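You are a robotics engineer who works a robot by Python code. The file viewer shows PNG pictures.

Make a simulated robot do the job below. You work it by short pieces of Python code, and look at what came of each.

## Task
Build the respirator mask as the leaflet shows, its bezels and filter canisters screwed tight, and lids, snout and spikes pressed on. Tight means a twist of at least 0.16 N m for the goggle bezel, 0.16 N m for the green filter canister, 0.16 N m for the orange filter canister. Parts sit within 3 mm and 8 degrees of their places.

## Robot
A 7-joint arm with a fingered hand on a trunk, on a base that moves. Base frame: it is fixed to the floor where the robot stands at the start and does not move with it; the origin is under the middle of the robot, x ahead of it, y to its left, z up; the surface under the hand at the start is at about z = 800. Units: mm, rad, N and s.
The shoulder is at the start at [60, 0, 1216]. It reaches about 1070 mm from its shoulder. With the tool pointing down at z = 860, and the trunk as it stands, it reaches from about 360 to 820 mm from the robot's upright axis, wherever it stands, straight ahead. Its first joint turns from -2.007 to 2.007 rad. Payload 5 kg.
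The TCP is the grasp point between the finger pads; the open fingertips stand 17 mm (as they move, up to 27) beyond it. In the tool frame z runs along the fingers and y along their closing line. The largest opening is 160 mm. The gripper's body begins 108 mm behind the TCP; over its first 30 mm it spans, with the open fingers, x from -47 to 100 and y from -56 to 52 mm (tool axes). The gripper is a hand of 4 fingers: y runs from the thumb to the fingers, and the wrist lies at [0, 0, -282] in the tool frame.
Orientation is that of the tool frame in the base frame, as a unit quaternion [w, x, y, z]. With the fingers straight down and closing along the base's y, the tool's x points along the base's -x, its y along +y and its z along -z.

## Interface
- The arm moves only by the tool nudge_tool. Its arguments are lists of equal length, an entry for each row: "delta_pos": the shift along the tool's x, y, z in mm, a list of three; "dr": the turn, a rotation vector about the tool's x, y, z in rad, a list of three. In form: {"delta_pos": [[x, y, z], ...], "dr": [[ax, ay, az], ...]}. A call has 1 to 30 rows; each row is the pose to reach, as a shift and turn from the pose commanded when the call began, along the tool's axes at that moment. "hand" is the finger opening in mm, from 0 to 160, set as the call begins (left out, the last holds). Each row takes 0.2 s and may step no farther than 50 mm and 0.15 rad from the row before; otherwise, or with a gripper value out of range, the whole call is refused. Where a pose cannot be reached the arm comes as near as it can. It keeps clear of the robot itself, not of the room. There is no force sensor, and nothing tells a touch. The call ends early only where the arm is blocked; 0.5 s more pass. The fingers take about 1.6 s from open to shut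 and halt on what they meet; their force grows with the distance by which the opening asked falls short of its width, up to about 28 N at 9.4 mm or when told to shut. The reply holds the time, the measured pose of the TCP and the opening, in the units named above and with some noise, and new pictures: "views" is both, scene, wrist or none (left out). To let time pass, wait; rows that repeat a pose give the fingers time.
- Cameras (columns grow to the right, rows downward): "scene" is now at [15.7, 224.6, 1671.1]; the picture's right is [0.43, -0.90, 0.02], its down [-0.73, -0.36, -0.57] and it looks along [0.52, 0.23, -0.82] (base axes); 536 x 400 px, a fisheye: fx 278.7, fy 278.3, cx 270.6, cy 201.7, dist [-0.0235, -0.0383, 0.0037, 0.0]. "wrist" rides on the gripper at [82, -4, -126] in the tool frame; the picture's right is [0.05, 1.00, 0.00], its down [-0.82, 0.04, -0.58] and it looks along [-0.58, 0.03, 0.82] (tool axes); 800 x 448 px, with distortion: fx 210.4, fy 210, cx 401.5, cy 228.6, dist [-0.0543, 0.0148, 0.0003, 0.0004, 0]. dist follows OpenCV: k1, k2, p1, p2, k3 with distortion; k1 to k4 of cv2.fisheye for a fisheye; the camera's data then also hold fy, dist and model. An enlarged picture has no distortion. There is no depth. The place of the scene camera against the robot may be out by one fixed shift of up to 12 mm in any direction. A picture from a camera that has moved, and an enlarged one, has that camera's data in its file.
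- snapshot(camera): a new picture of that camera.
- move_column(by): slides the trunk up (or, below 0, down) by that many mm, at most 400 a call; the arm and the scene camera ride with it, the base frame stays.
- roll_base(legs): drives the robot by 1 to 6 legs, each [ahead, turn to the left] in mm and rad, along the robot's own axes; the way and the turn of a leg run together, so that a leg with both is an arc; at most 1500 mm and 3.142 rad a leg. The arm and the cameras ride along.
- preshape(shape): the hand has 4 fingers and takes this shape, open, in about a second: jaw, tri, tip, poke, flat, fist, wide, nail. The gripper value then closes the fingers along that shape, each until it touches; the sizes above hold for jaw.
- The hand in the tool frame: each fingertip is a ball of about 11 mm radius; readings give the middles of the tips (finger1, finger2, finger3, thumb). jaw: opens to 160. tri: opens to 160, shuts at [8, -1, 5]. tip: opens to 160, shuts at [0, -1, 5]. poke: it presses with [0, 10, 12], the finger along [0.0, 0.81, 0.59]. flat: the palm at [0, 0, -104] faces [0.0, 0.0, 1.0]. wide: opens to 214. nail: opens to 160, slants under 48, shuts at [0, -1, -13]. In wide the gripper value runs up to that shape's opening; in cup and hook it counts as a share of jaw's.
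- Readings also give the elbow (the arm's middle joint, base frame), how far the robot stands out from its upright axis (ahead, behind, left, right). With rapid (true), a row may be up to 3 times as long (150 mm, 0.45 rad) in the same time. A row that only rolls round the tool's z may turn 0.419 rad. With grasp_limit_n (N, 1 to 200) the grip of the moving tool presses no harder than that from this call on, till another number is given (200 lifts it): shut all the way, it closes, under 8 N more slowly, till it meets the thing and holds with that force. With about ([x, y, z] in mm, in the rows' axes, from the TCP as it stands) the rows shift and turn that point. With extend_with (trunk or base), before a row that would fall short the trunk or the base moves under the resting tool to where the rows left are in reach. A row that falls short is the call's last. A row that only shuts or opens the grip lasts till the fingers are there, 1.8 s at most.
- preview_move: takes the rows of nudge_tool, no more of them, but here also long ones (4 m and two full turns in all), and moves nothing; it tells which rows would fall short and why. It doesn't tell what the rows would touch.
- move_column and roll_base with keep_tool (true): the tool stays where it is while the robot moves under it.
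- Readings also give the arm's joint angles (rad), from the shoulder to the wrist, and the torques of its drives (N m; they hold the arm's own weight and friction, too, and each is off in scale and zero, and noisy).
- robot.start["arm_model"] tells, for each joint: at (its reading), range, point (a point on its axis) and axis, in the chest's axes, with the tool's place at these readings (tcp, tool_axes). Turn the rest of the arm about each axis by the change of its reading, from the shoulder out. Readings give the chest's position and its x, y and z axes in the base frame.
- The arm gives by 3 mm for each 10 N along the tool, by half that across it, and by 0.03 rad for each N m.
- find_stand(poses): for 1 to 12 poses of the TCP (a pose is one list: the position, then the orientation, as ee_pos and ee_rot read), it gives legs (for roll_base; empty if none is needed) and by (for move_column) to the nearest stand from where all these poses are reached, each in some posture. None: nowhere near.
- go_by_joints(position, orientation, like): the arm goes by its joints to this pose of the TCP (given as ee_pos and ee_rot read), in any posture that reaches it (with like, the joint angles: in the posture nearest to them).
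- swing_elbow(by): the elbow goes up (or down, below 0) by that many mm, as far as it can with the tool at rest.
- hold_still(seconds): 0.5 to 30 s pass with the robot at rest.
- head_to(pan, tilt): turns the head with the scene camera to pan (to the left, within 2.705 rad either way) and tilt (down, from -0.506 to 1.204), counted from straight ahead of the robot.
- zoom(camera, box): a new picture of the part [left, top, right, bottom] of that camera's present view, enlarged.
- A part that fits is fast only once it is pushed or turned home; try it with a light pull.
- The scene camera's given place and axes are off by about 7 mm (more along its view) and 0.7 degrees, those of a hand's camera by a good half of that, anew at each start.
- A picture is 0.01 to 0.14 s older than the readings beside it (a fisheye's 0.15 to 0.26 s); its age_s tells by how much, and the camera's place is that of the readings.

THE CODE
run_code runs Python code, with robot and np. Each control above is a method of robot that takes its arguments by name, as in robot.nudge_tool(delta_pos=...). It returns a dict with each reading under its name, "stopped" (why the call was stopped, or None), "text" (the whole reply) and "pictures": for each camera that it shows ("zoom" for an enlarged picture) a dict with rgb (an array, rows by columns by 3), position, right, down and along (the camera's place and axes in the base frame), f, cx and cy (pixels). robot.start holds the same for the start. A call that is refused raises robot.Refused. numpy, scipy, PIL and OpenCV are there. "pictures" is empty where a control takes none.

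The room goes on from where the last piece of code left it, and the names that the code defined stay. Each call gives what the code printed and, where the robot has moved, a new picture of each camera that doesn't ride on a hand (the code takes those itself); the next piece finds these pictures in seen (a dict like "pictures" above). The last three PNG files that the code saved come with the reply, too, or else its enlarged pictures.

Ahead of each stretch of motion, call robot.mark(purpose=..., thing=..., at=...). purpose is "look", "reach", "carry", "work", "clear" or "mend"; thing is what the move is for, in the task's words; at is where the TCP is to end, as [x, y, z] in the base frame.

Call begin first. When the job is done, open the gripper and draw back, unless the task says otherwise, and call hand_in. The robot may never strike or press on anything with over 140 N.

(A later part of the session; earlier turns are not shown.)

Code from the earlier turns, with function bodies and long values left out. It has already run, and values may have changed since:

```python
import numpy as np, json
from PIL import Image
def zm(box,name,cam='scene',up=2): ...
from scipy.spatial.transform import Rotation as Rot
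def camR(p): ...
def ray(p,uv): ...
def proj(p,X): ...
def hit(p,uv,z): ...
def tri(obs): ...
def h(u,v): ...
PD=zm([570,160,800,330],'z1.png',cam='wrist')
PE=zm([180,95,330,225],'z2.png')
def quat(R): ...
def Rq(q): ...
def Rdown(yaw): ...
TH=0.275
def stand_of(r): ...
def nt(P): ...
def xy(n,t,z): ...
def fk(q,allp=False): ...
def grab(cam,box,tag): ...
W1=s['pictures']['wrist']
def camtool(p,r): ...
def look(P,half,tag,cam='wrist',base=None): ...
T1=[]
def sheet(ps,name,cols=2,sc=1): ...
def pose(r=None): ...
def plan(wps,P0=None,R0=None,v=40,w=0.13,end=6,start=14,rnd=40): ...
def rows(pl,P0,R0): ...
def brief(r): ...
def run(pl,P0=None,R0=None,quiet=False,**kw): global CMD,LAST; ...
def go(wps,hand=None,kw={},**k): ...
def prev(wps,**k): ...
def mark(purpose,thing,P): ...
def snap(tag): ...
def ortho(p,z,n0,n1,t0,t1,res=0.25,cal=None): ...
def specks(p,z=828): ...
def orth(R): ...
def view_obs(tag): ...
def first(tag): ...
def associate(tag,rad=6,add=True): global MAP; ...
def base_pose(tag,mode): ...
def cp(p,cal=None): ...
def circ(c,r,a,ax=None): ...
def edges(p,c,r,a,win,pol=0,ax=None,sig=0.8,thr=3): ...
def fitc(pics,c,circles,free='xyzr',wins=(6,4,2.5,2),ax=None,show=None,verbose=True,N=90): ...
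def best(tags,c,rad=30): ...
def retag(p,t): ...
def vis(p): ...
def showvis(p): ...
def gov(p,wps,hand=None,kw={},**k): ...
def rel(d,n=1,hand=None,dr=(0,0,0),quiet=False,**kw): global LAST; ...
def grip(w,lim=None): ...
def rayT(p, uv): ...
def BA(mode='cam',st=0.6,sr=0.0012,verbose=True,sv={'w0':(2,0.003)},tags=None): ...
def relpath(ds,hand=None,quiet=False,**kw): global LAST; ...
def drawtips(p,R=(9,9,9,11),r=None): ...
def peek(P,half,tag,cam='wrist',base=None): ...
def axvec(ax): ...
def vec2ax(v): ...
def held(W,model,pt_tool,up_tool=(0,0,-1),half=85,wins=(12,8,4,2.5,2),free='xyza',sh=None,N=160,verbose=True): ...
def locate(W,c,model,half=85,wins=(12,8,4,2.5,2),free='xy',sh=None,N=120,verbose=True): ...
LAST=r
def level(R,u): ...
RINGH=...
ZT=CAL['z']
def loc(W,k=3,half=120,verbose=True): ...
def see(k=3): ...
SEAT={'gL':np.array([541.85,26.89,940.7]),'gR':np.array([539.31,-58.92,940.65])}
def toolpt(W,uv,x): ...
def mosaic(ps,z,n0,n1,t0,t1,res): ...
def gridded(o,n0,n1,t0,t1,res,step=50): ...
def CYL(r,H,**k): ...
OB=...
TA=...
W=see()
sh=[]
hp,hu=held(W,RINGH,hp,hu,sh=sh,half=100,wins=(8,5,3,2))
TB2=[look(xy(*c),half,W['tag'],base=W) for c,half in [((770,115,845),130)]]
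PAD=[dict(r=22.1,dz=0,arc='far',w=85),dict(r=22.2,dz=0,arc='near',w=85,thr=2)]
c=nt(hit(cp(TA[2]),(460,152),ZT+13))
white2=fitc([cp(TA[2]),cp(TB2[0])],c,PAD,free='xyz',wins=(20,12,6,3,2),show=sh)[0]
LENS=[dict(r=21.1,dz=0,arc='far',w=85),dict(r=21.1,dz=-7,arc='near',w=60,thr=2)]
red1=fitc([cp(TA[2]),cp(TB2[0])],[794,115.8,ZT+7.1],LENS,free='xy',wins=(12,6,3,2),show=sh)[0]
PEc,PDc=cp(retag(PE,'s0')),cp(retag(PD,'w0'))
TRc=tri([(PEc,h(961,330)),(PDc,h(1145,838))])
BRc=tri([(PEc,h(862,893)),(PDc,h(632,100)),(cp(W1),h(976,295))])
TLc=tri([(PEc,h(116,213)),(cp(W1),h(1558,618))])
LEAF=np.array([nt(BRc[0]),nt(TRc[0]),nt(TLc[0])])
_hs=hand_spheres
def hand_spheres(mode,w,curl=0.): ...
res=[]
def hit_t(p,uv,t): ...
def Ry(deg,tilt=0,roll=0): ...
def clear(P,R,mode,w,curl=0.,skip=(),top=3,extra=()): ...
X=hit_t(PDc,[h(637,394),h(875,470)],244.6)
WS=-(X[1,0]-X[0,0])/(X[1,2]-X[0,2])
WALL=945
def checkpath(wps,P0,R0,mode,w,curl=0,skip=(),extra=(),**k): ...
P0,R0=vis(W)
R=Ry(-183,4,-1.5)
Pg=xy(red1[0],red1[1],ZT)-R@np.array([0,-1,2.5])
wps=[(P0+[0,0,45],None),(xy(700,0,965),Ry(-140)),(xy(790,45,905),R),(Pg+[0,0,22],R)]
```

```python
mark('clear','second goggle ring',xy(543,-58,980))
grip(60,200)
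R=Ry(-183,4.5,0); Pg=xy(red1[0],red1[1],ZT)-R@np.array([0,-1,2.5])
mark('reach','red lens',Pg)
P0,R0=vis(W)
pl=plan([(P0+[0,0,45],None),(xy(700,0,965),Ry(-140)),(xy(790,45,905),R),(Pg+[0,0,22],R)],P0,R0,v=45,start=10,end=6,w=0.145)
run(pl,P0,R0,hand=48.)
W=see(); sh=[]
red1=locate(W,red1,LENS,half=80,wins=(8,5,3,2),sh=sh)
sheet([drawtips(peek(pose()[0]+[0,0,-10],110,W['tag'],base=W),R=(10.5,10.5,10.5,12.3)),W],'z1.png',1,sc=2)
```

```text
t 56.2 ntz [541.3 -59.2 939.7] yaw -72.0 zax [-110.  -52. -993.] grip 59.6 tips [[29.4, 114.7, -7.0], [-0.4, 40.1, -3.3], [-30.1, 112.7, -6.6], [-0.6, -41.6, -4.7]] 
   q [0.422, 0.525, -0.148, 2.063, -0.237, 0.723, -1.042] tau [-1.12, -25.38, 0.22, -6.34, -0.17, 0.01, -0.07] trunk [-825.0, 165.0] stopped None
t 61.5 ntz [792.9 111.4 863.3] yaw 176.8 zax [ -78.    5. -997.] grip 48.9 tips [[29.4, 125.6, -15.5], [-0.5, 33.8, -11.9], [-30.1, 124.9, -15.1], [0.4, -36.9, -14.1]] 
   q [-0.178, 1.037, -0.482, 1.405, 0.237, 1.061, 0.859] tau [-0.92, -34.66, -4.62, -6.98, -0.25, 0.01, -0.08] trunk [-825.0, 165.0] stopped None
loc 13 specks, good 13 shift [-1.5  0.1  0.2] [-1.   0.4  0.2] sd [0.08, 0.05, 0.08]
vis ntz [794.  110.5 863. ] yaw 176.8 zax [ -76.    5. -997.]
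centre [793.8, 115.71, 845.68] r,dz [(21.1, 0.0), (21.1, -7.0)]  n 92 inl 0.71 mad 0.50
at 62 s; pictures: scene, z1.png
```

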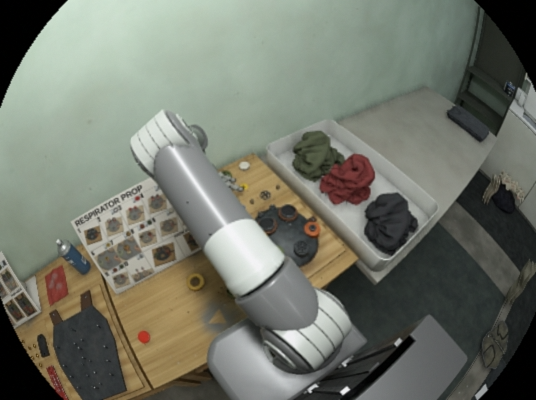

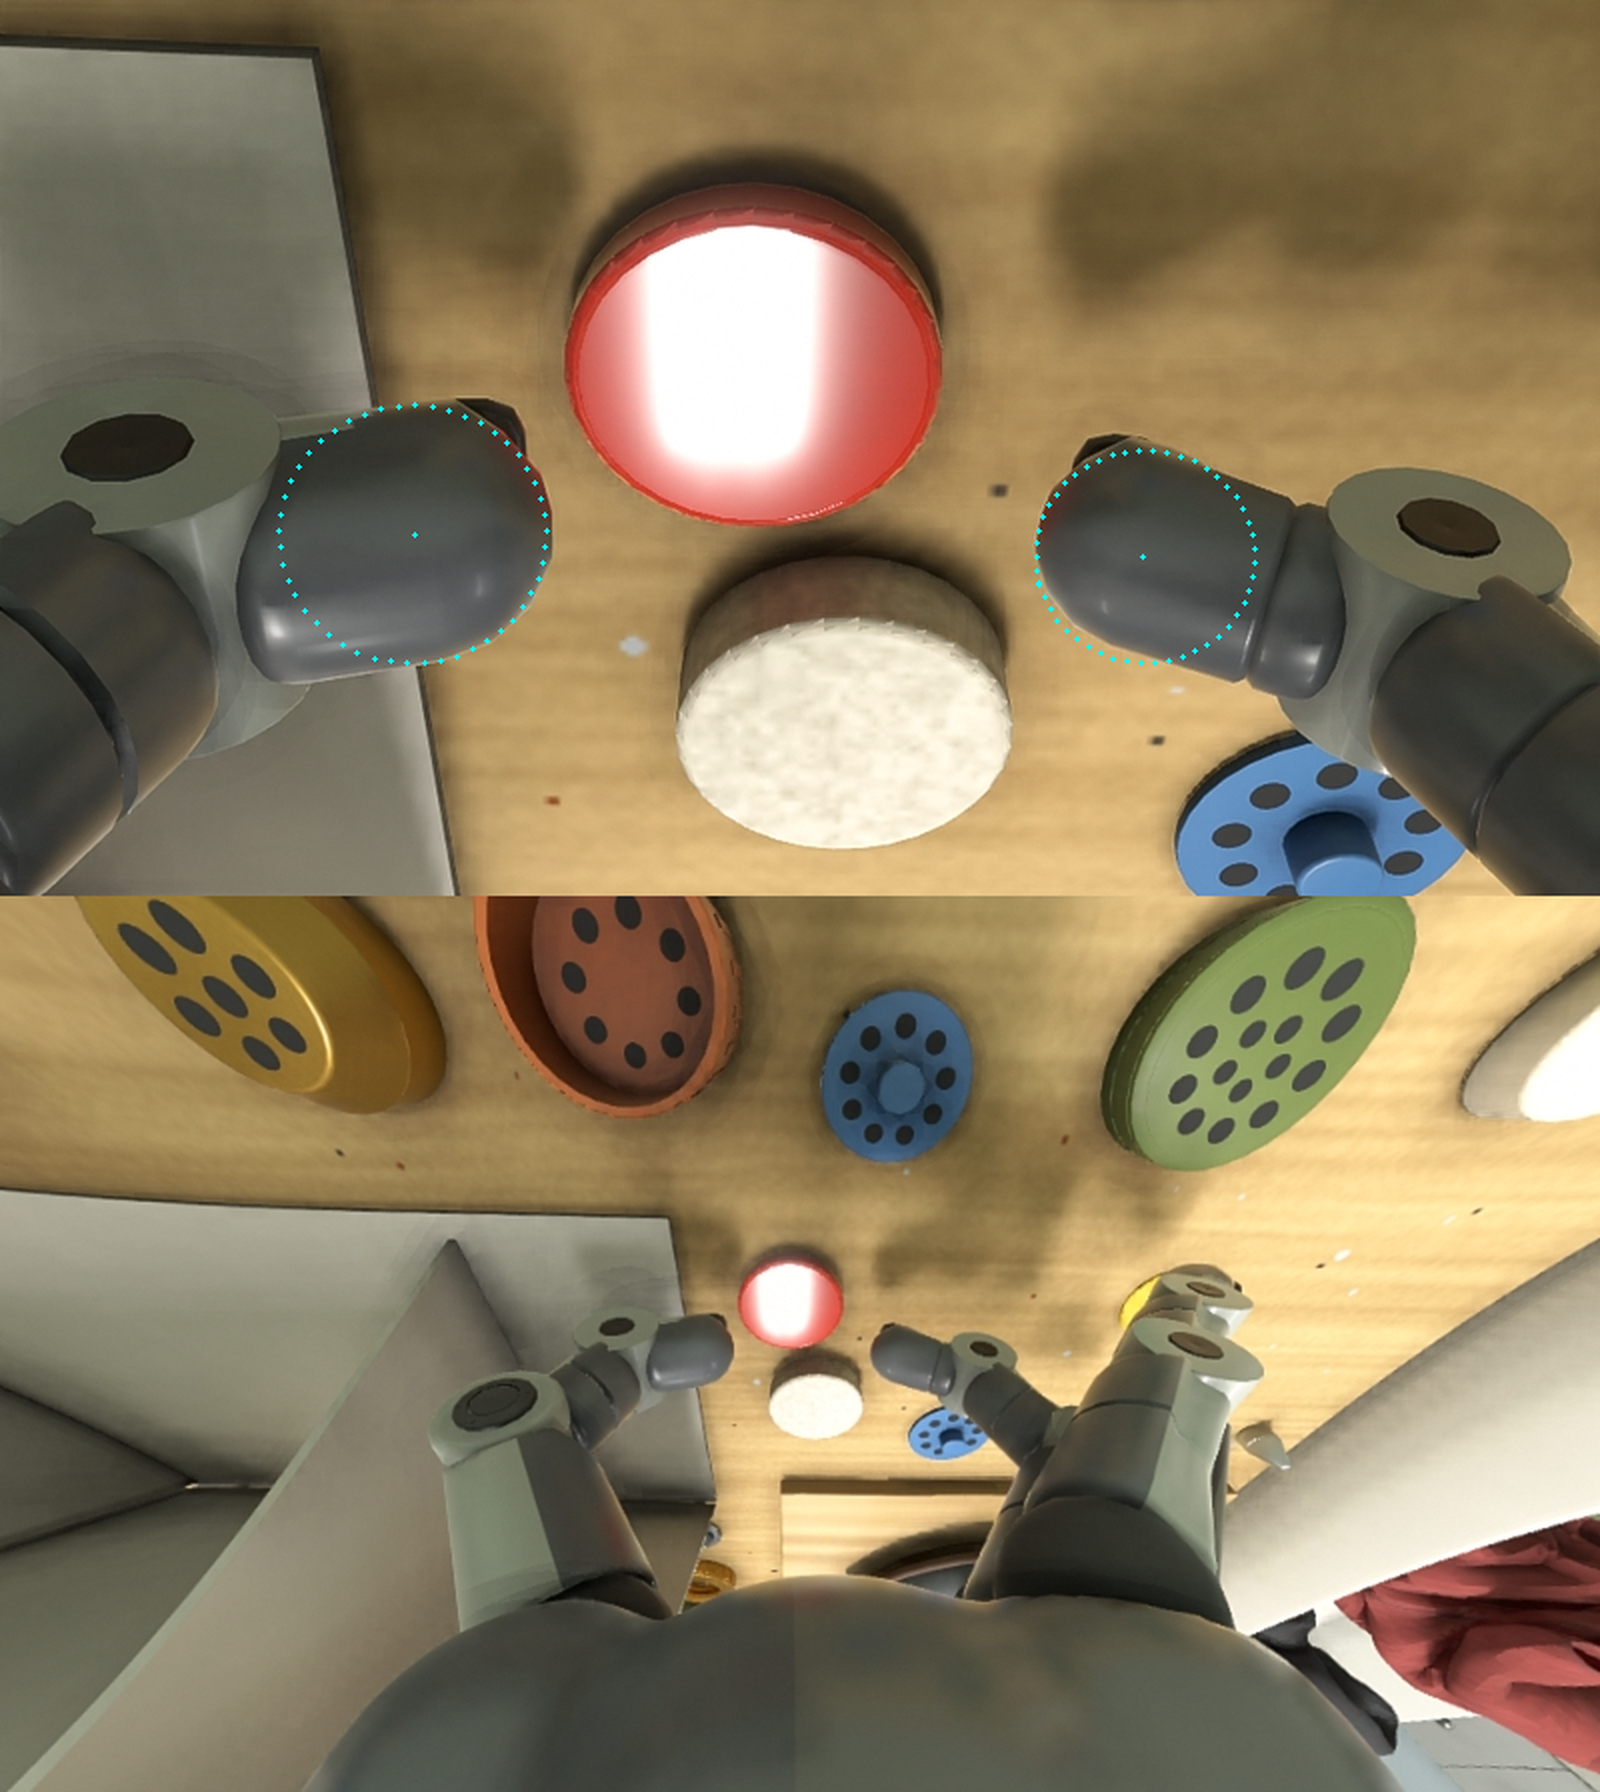

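```python
def segdist(a,b,c,d):
    s=np.linspace(0,1,60)[:,None]; A=a+s*(b-a); B=c+s*(d-c); return np.linalg.norm(A[:,None]-B[None],axis=2).min()
el=nt(np.array(LAST['elbow'])); P,R0=vis(W); wr=nt(P+R0@[0,0,-282]); print(el,wr)
print(segdist(el,wr,LEAF[1],LEAF[2]),segdist(el+[0,2,-10],wr+[0,4,-23],LEAF[1],LEAF[2]))
ps=peek(xy(*wr),60,'s1',cam='scene'); Image.fromarray(ps['rgb']).resize((1072,1072),Image.LANCZOS).save('z1.png')
TCv=[look(xy(*c),half,W['tag'],base=W) for c,half in [((892,153,860),130),((893,235,860),130),((871,83,842),100),((880,-8,850),130)]]; tagC=W['tag']
ps=peek(xy(540,-15,930),30,'s1',cam='scene'); Image.fromarray(ps['rgb']).resize((1072,1072),Image.LANCZOS).save('z2.png')
```

```text
[ 526.8  244.8 1384.2] [ 815.4  109.1 1144.1]
70.73090877144644 53.1981921462215
at 62 s; pictures: z1.png, z2.png
```

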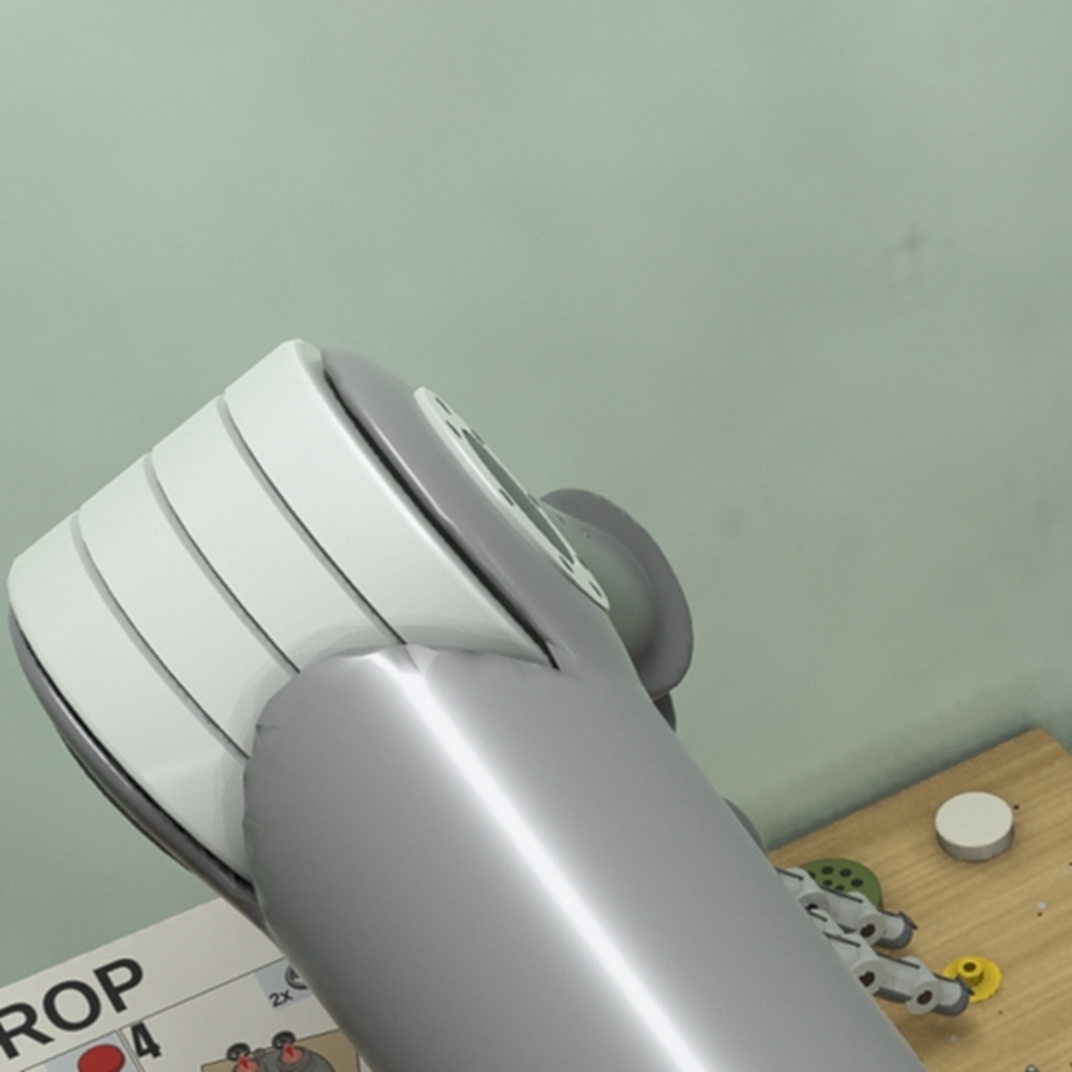

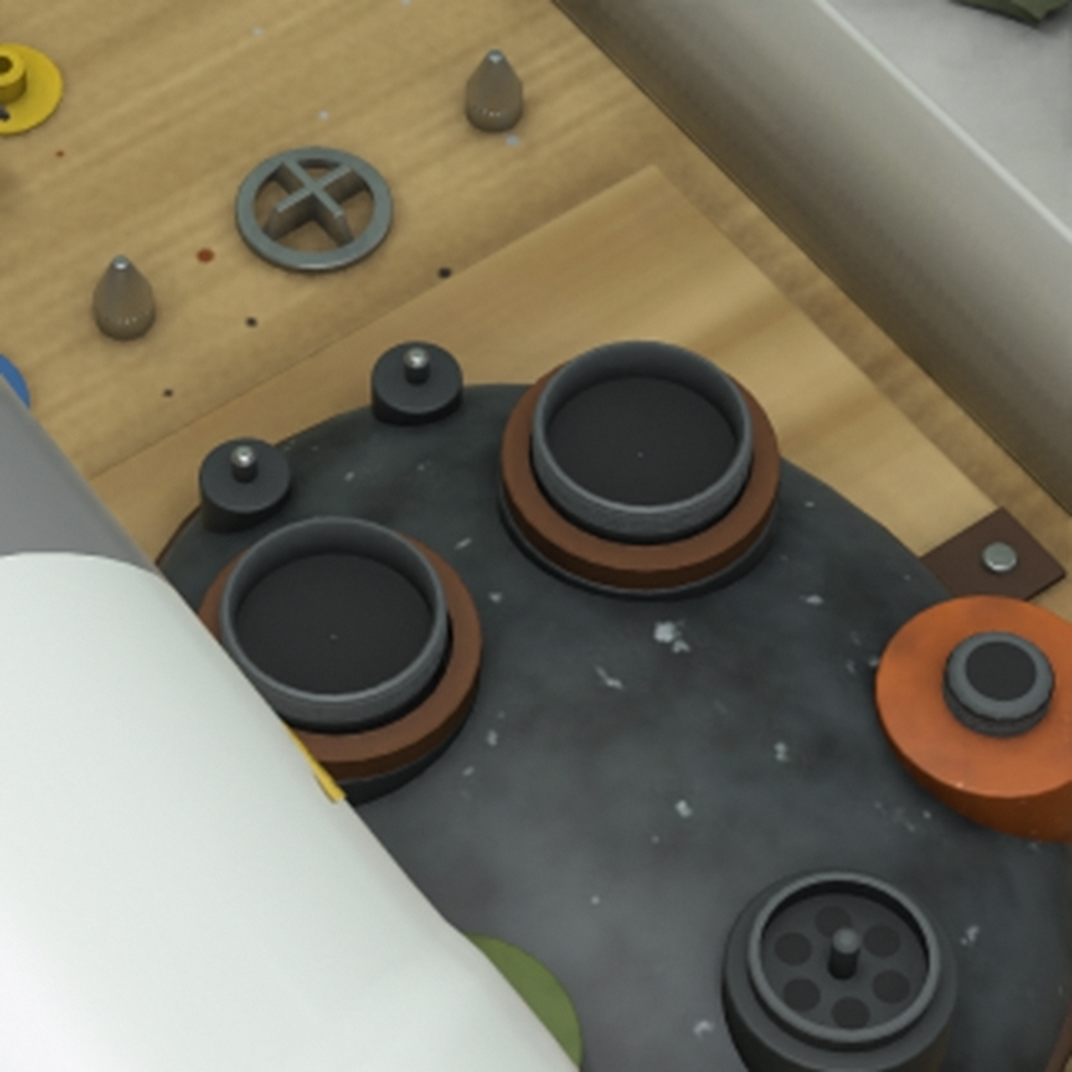

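```python
R=Ry(-183,6.5,0); Pg=xy(red1[0],red1[1],ZT-1.5)-R@np.array([0,-1.4,0.5]); print(nt(Pg))
P0,R0=vis(W)
gov(W,[(Pg+[0,0,10],R),(Pg,R)],v=7,start=4,end=2)
W=see(); a=peek(pose()[0],90,W['tag'],base=W)
sheet([drawtips(a,R=(10.5,10.5,10.5,12.3))],'z1.png',1,sc=2)
```

```text
[793.8 114.3 837.6]
t 63.0 ntz [793.5 117.4 839.4] yaw 176.8 zax [-107.    2. -994.] grip 48.6 tips [[29.4, 125.6, -15.5], [-0.5, 33.8, -11.9], [-30.1, 124.9, -15.1], [0.4, -36.9, -14.1]] 
   q [-0.176, 1.098, -0.475, 1.354, 0.23, 1.082, 0.874] tau [-1.48, -33.15, -3.86, -6.63, -0.06, -0.15, -0.02] trunk [-825.0, 165.0] stopped None
loc 12 specks, good 12 shift [-0.6  1.5  0.2] [-0.4 -1.1  1.4] sd [0.06, 0.04, 0.06]
vis ntz [794.5 116.3 839.8] yaw 176.8 zax [-106.    4. -994.]
at 63 s; pictures: scene, z1.png
```

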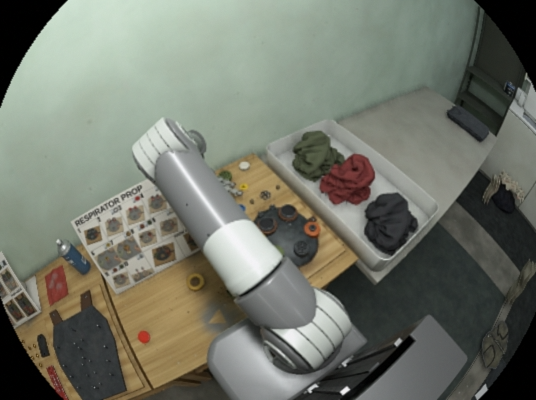

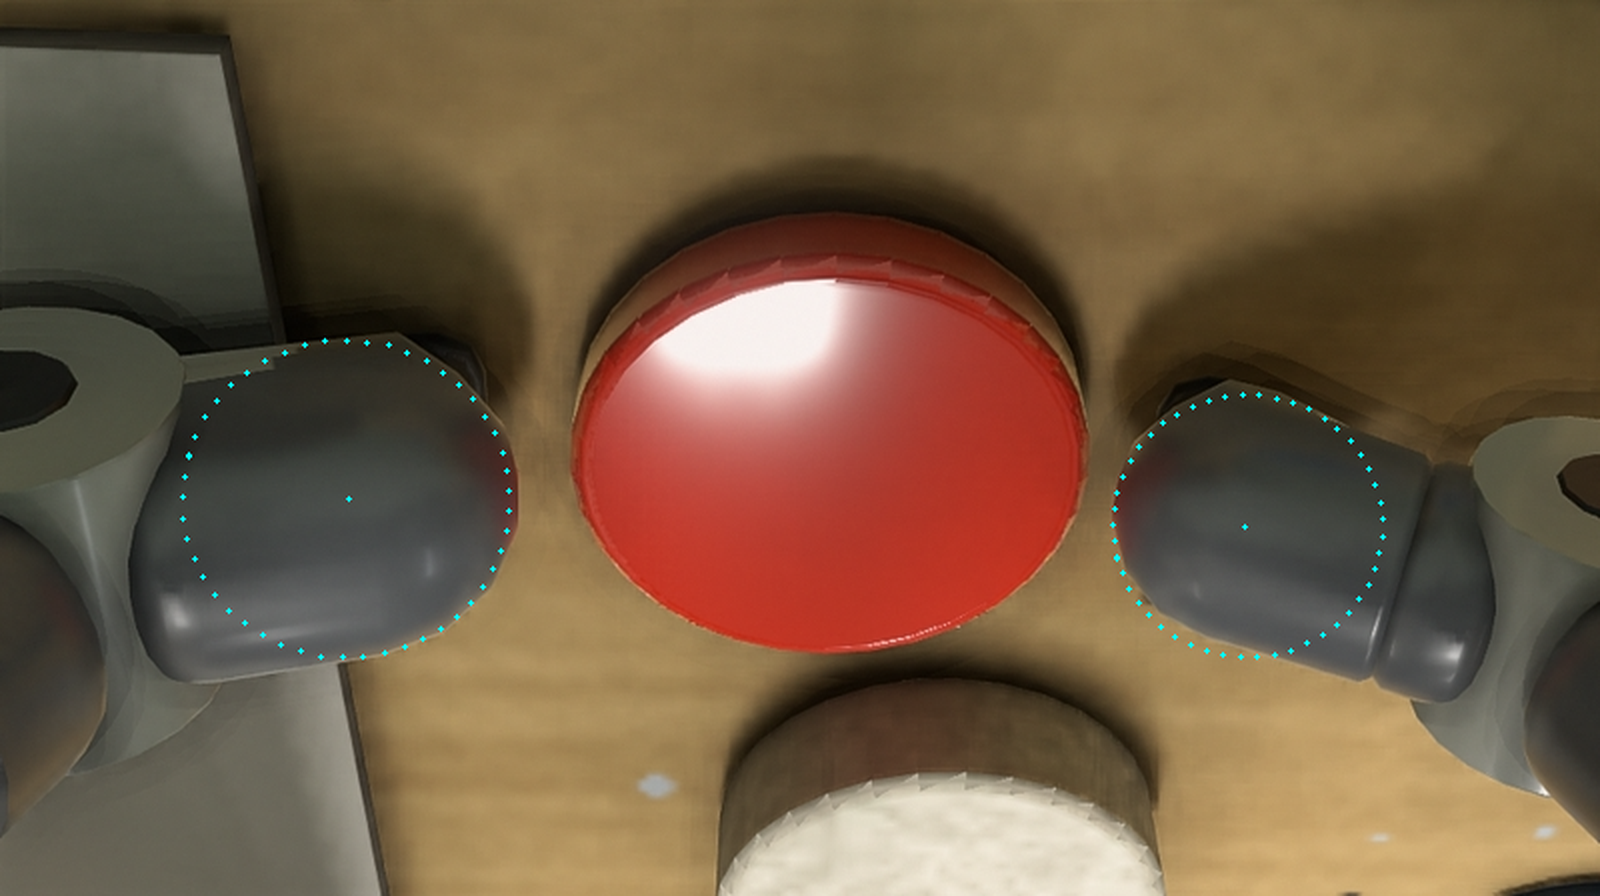

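```python
grip(31,6)
mark('carry','red lens',xy(539,-59,942))
relpath([(0,0,4),(0,-1,11),(0,-4,19),(0,-10,25)])
W=see(0); sh=[]
LENSH=[dict(r=21.1,dz=0,arc='far',w=80),dict(r=21.1,dz=-6.6,arc='near',w=70,thr=2)]
hp,hu=held(W,LENSH,[0,0,-6],Ry(-183,6.5).T@[0,0,1],sh=sh,half=80,wins=(20,12,8,5,3,2),free='xyz')
a=peek(pose()[0],80,W['tag'],base=W)
sheet([drawtips(a,R=(10.5,10.5,10.5,12.3))],'z1.png',1,sc=2); sheet(sh,'z2.png',1)
```

```text
t 64.3 ntz [795.2 115.  840.5] yaw 176.7 zax [-110.   -4. -994.] grip 37.1 tips [[30.1, 120.8, -10.7], [-0.4, 27.6, -11.6], [-29.8, 113.3, -6.4], [0.5, -30.9, -13.8]] 
   q [-0.18, 1.101, -0.478, 1.347, 0.223, 1.089, 0.88] tau [-2.03, -32.82, -3.09, -5.76, 0.13, 0.28, -0.13] trunk [-825.0, 165.0] stopped None
t 65.6 ntz [795.3 106.1 864. ] yaw 176.7 zax [-112.    7. -994.] grip 34.7 tips [[29.8, 102.0, 1.3], [-0.4, 27.6, -11.6], [-30.1, 97.7, 3.0], [0.2, -29.3, -14.1]] 
   q [-0.166, 1.061, -0.487, 1.353, 0.197, 1.134, 0.85] tau [-0.92, -34.61, -4.59, -7.57, -0.34, 0.17, -0.06] trunk [-825.0, 165.0] stopped None
vis ntz [795.4 105.6 863.9] yaw 176.8 zax [-112.    6. -994.]
centre [795.32, 106.58, 869.45] r,dz [(21.1, 0.0), (21.1, -6.6)]  n 109 inl 0.69 mad 0.48
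   in tool [-0.74, -1.01, -5.51] up [-0.113, 0.0, -0.994]
at 66 s; pictures: scene, z1.png, z2.png
```

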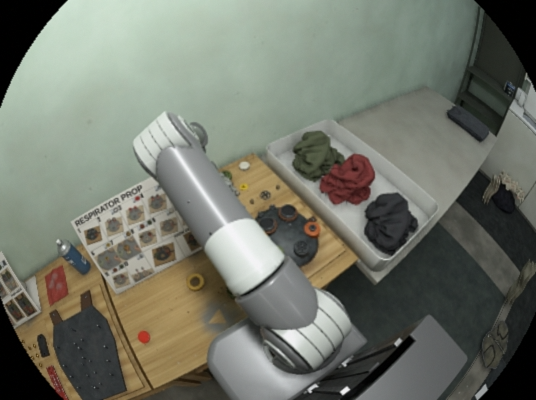

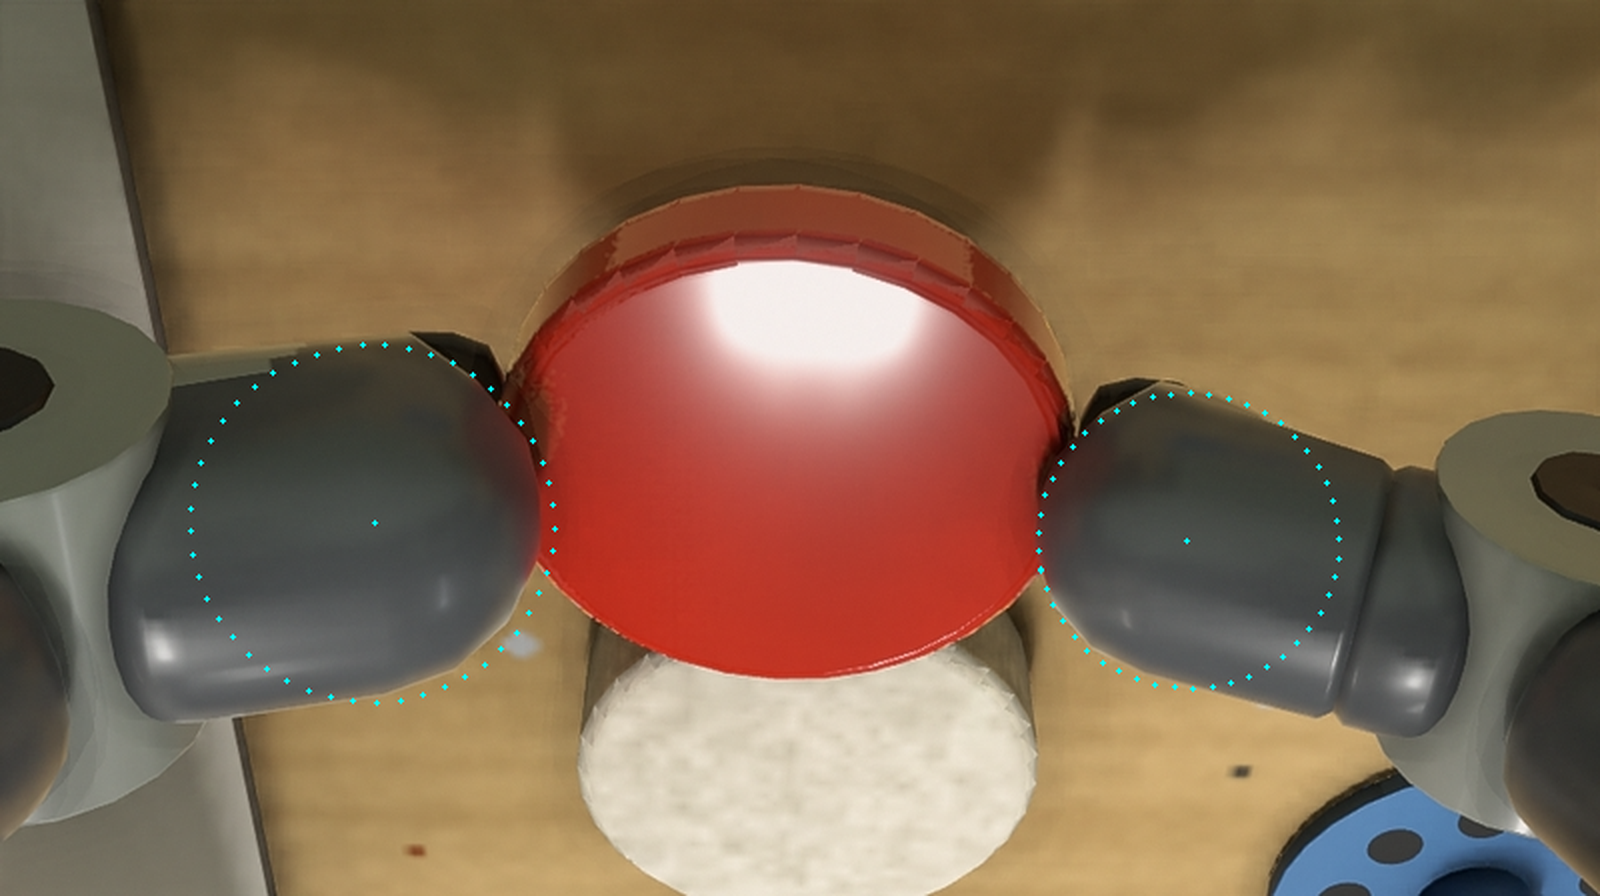

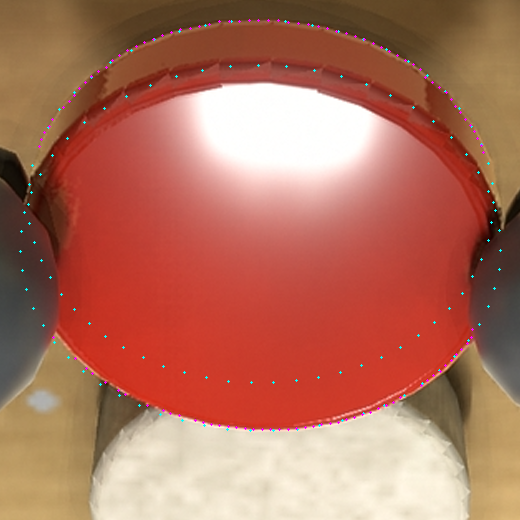

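```python
OB.pop('red1')
R=Ry(-183,6.5,0); P=xy(*(SEAT['gR']+[0,0,7+4]))-R@hp
P0,R0=vis(W)
print(clear(P-[0,0,4],R,'nail',37,1,skip=('gR',)))
wps=[(xy(790,35,910),R),(xy(700,-30,970),R),(P+xy(45,3,16),R),(P,R)]
checkpath(wps,P0,R0,'nail',37,1,skip=('gR',))
gov(W,wps,v=40,start=10,end=3)
W=see(); sh=[]
hp,hu=held(W,LENSH,hp,hu,sh=sh,half=80,wins=(8,5,3,2),free='xyz')
sheet([peek(pose()[0],80,W['tag'],base=W)],'z1.png',1,sc=2); sheet(sh,'z2.png',1)
```

```text
[('thumb/gL', 9.0), ('thumbnail/gRb', 11.2), ('fingernail/gRb', 12.7)]
13 rows; least: [(12, [539.0, -60.0, 946.0], ('thumb/gL', 12.8)), (0, [795.0, 94.0, 871.0], ('spare/table', 14.5)), (11, [545.0, -60.0, 948.0], ('thumb/gL', 14.8))]
t 69.0 ntz [539.  -60.1 946.4] yaw 176.7 zax [-112.    7. -994.] grip 35.0 tips [[29.7, 95.8, 4.0], [-0.4, 27.6, -11.6], [-30.3, 95.1, 5.4], [0.2, -29.3, -14.1]] 
   q [0.068, 0.606, -0.609, 2.039, 0.19, 0.846, 0.443] tau [-1.77, -24.1, -3.49, -6.5, -0.34, 0.12, 0.0] trunk [-825.0, 165.0] stopped None
loc 17 specks, good 17 shift [-1.1  0.2 -0.8] [-0.   0.2 -0.5] sd [0.13, 0.08, 0.13]
vis ntz [539.8 -60.4 946.5] yaw 176.8 zax [-112.    7. -994.]
centre [540.08, -59.52, 952.42] r,dz [(21.1, 0.0), (21.1, -6.6)]  n 98 inl 0.70 mad 0.56
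   in tool [-0.38, -0.95, -5.92] up [-0.113, 0.0, -0.994]
at 69 s; pictures: scene, z1.png, z2.png
```

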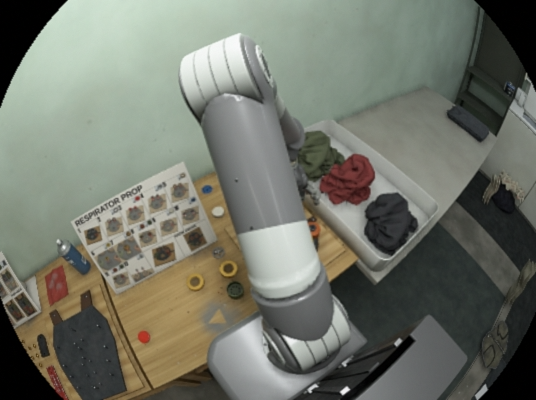

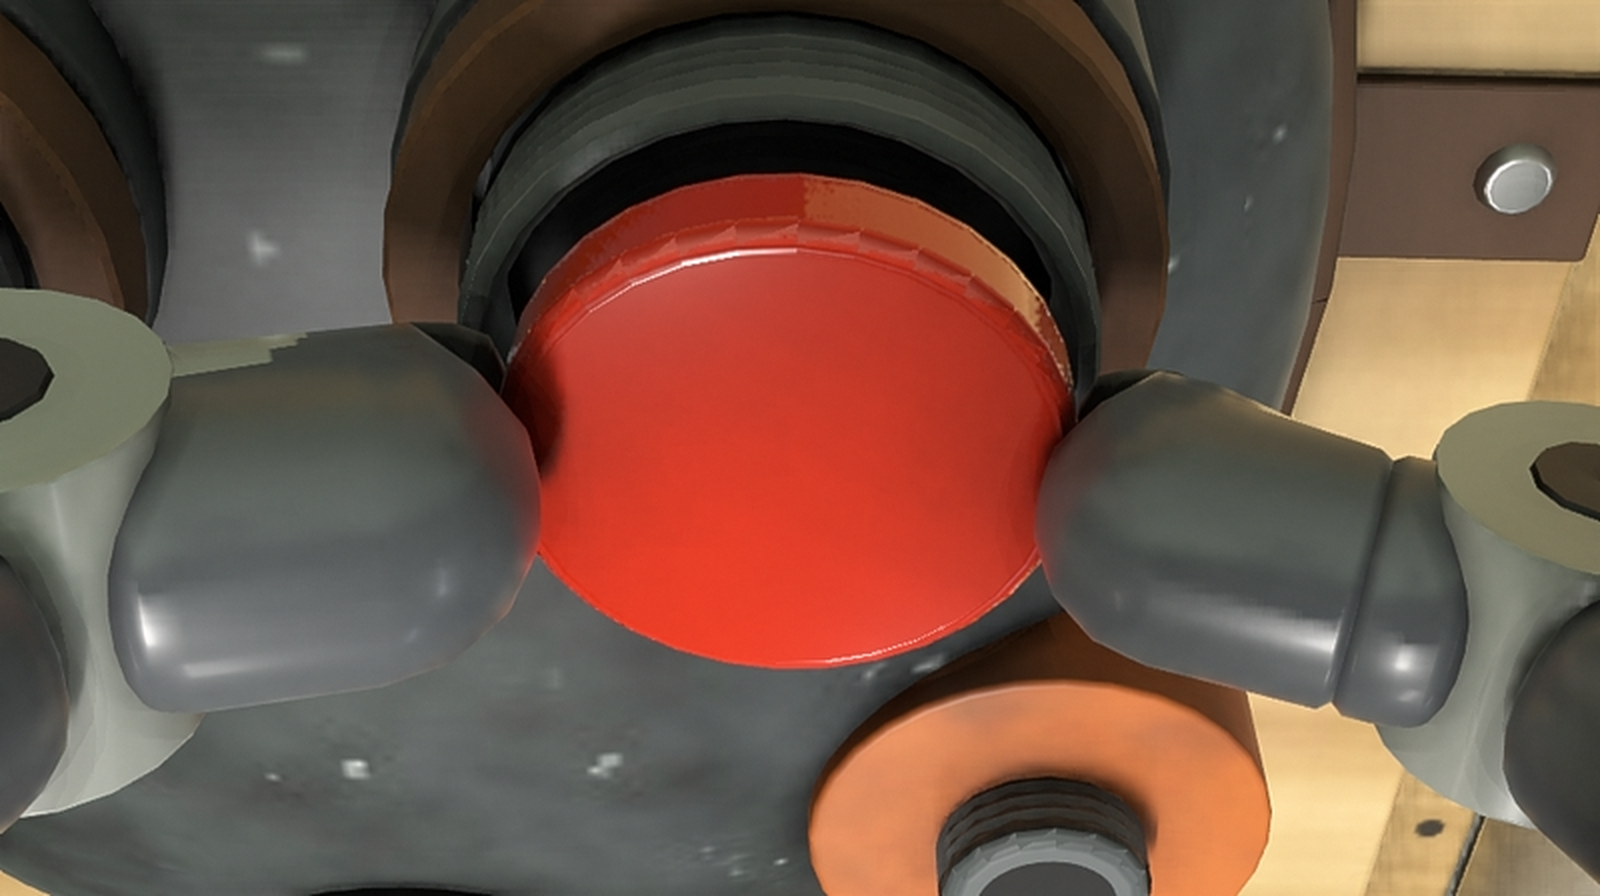

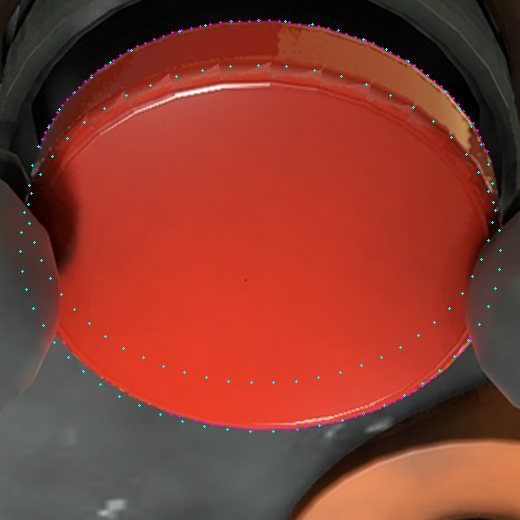

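```python
hp=np.array([-0.62,-1.0,-5.6]); P,R=vis(W); c=nt(P+R@hp); d=SEAT['gR']-c; d[2]=SEAT['gR'][2]+1.0-nt(P)[2]; print(c,d)
relpath([d*[0.7,0.7,0.4],d*[1,1,0.8],d])
W=see(); P,R=vis(W); print('lens',nt(P+R@hp))
sheet([peek(pose()[0],80,W['tag'],base=W)],'z1.png',1,sc=2)
```

```text
[539.8 -59.5 952.1] [-0.5  0.5 -4.8]
t 69.8 ntz [538.8 -57.6 941.6] yaw 176.7 zax [-112.    7. -994.] grip 35.1 tips [[29.7, 95.8, 4.0], [-0.4, 27.6, -11.6], [-30.3, 95.1, 5.4], [0.2, -29.3, -14.1]] 
   q [0.073, 0.614, -0.602, 2.044, 0.202, 0.834, 0.442] tau [-1.31, -24.68, -3.58, -5.46, -0.36, 0.02, -0.06] trunk [-825.0, 165.0] stopped None
loc 18 specks, good 18 shift [-0.3  1.1 -1. ] [0.9 1.6 0.2] sd [0.12, 0.07, 0.13]
vis ntz [539.1 -59.1 940.8] yaw 176.8 zax [-113.    7. -994.]
lens [539.2 -58.1 946.5]
at 70 s; pictures: scene, z1.png
```

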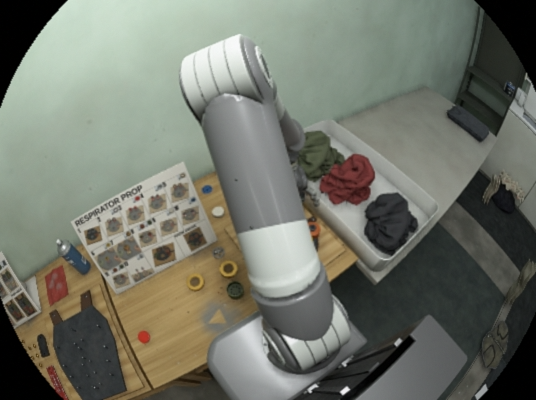

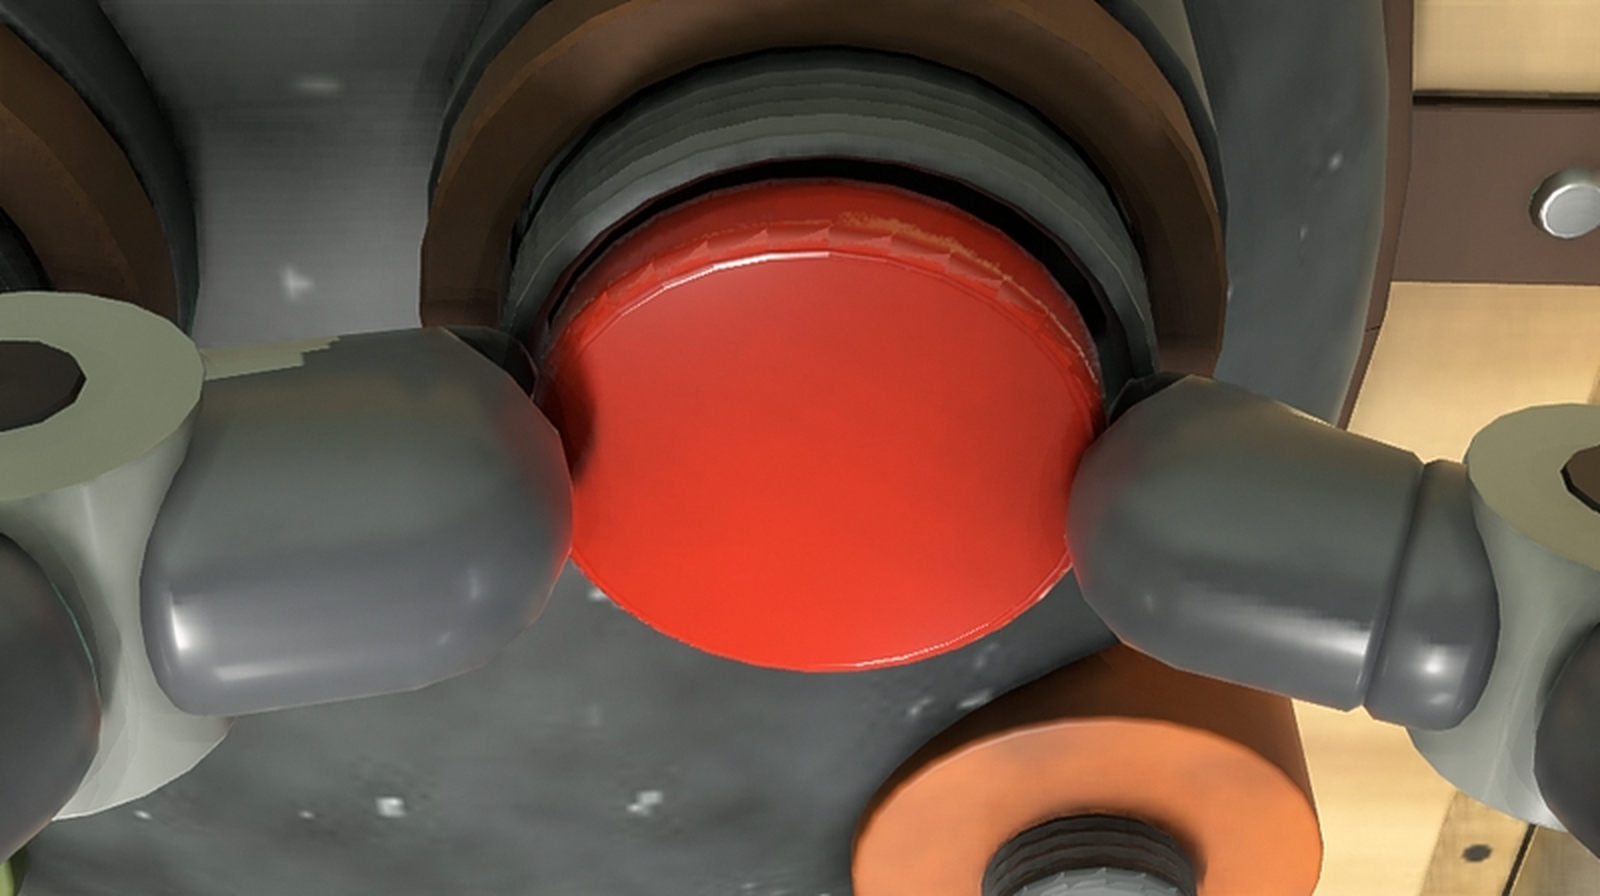

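```python
relpath([(0.1,-0.7,-0.4)])
mark('clear','red lens',xy(539,-59,975))
grip(47,200)
W=see(); sh=[]
locate(W,SEAT['gR']+[0,0,-12+7.1],[dict(r=21.1,dz=0,arc='far',w=80)],half=80,free='xy',wins=(8,5,3,2),sh=sh)
sheet([peek(pose()[0],80,W['tag'],base=W)],'z1.png',1,sc=2); sheet(sh,'z2.png',1)
```

```text
t 70.1 ntz [538.  -58.8 942.6] yaw 176.7 zax [-112.    7. -994.] grip 35.1 tips [[29.7, 95.8, 4.0], [-0.4, 27.6, -11.6], [-30.3, 95.1, 5.4], [0.2, -29.3, -14.1]] 
   q [0.075, 0.614, -0.602, 2.044, 0.202, 0.833, 0.44] tau [-0.88, -24.23, -3.39, -6.19, -0.35, 0.02, -0.09] trunk [-825.0, 165.0] stopped None
t 71.6 ntz [538.  -59.  942.5] yaw 176.7 zax [-113.    5. -994.] grip 48.6 tips [[30.3, 122.5, -14.0], [-0.2, 33.8, -11.8], [-29.8, 120.3, -10.8], [-0.2, -35.8, -14.2]] 
   q [0.075, 0.614, -0.602, 2.044, 0.202, 0.833, 0.44] tau [-1.07, -24.37, -3.52, -6.09, -0.26, 0.02, -0.08] trunk [-825.0, 165.0] stopped None
loc 16 specks, good 16 shift [-0.1  0.6 -0.9] [ 0.7  1.3 -1.8] sd [0.12, 0.09, 0.14]
vis ntz [538.6 -59.9 940.8] yaw 176.8 zax [-112.    7. -994.]
centre [539.44, -59.72, 935.75] r,dz [(21.1, 0.0)]  n 47 inl 0.83 mad 0.24
at 72 s; pictures: scene, z1.png, z2.png
```

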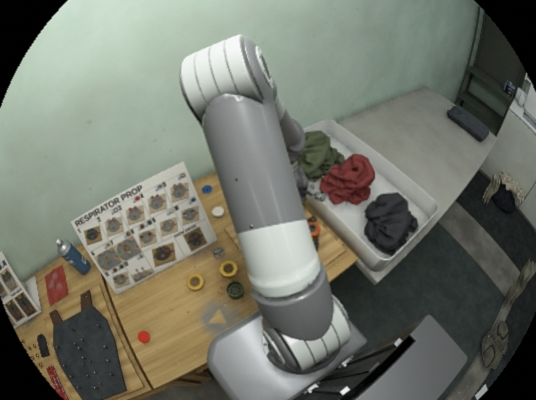

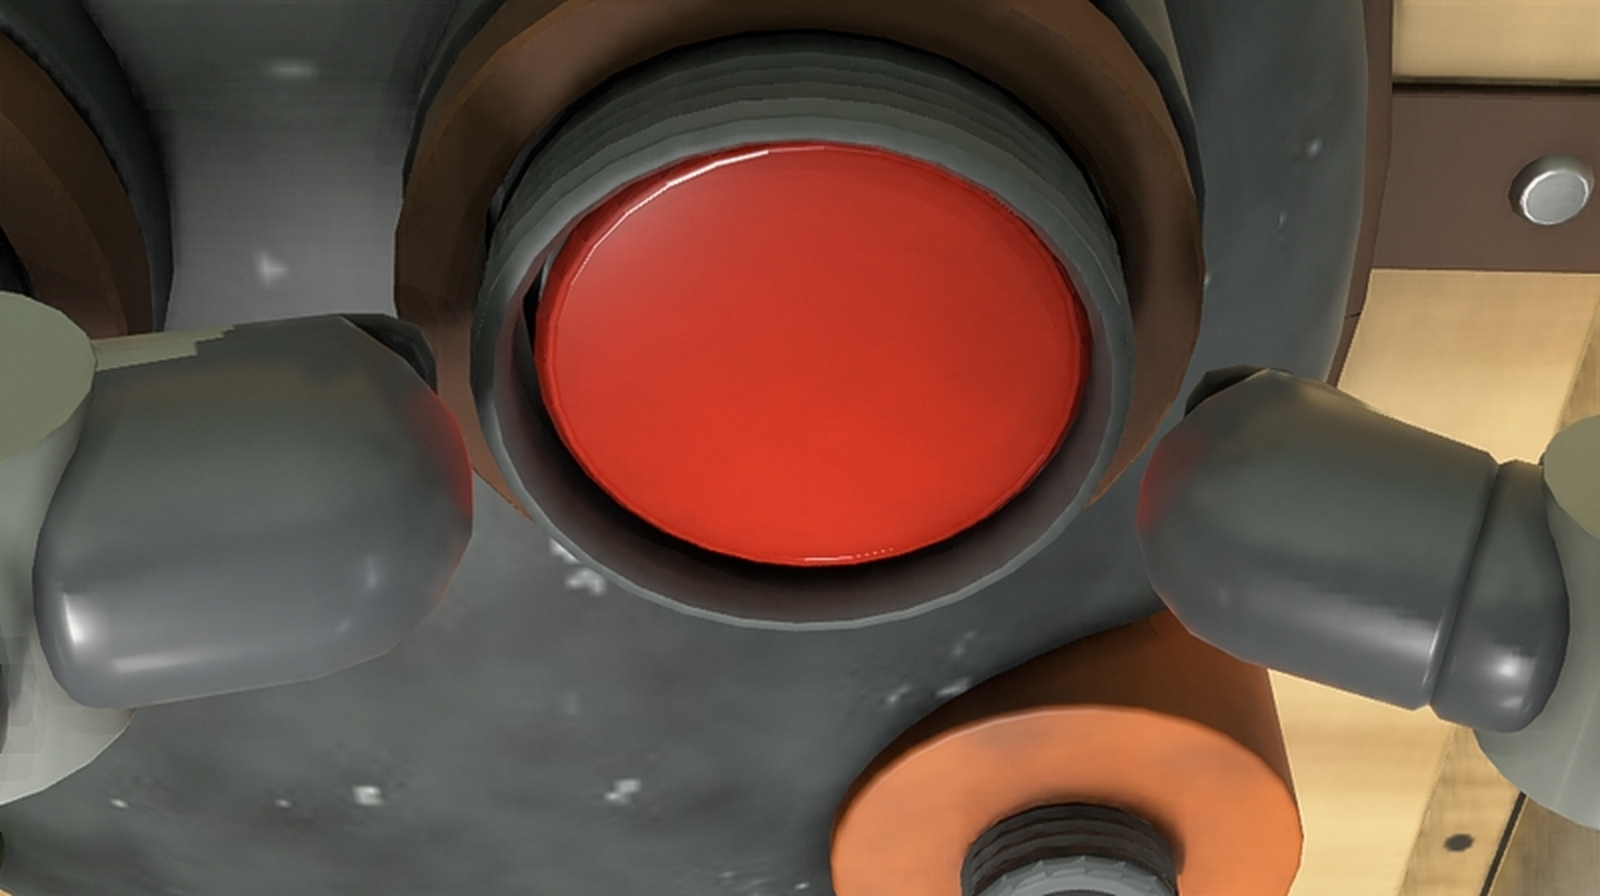

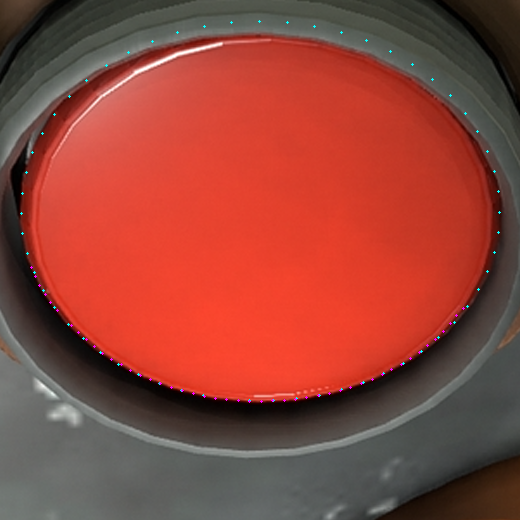

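```python
sh=[]; c=nt(hit(cp(T1[10]),(545,265),ZT+7)); print(c)
red2=fitc(best(['w1','s0'],c,21),c,LENS,free='xy',wins=(12,8,4,2.5),show=sh)[0]
OB['red2'][:2]=red2[:2]
R=Ry(-90); Pg=xy(red2[0],red2[1],ZT+4)-R@np.array([0,-1.4,0])
print(clear(xy(*(SEAT['gL']+[0,0,0])),R,'nail',37,1,skip=('gL','gLb')))
P0,R0=vis(W)
wps=[(P0+[0,0,50],None),(xy(480,330,960),Ry(-115)),(Pg+[0,0,50],R),(Pg+[0,0,18],R)]
checkpath(wps,P0,R0,'nail',48,0,skip=('gR','gRb')); prev(wps)
mark('reach','second red lens',Pg)
gov(W,wps,v=48,start=10,end=6)
W=see(); 
red2=locate(W,red2,LENS,half=80,wins=(8,5,3,2),sh=sh)
sheet([peek(pose()[0]+[0,0,-10],110,W['tag'],base=W),W],'z1.png',1,sc=2)
```

```text
[472.2 561.  845.6]
centre [473.19, 561.14, 845.58] r,dz [(21.1, 0.0), (21.1, -7.0)]  n 145 inl 0.88 mad 0.23
[('thumbnail/dome', 22.1), ('thumb/dome', 25.2), ('spare/pLp', 29.6)]
22 rows; least: [(21, [475.0, 561.0, 861.0], ('thumbnail/red2', 13.3)), (20, [475.0, 561.0, 866.0], ('thumbnail/red2', 18.4)), (0, [539.0, -60.0, 954.0], ('thumb/gL', 19.4))]
every row is in reach
fingertips at the last pose, as now bent (base frame): [[411.0, 730.0, 872.0], [334.0, 676.0, 870.0], [425.0, 671.0, 869.0], [266.0, 657.0, 872.0]]
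t 76.2 ntz [468.6 562.  860. ] yaw -89.8 zax [   -1.    -8. -1000.] grip 48.3 tips [[29.3, 124.2, -15.6], [-0.2, 33.8, -11.8], [-29.5, 125.0, -14.9], [-0.2, -35.8, -14.2]] 
   q [-0.958, 0.679, -0.054, 2.087, -0.03, 0.442, 0.695] tau [-0.7, -27.47, 0.84, -4.52, -0.08, -0.18, -0.04] trunk [-825.0, 165.0] stopped None
loc: only 1 specks
vis ntz [472.1 562.3 858.2] yaw -89.7 zax [   -3.    -4. -1000.]
centre [473.76, 560.5, 845.58] r,dz [(21.1, 0.0), (21.1, -7.0)]  n 39 inl 0.62 mad 0.69
at 76 s; pictures: scene, z1.png
```

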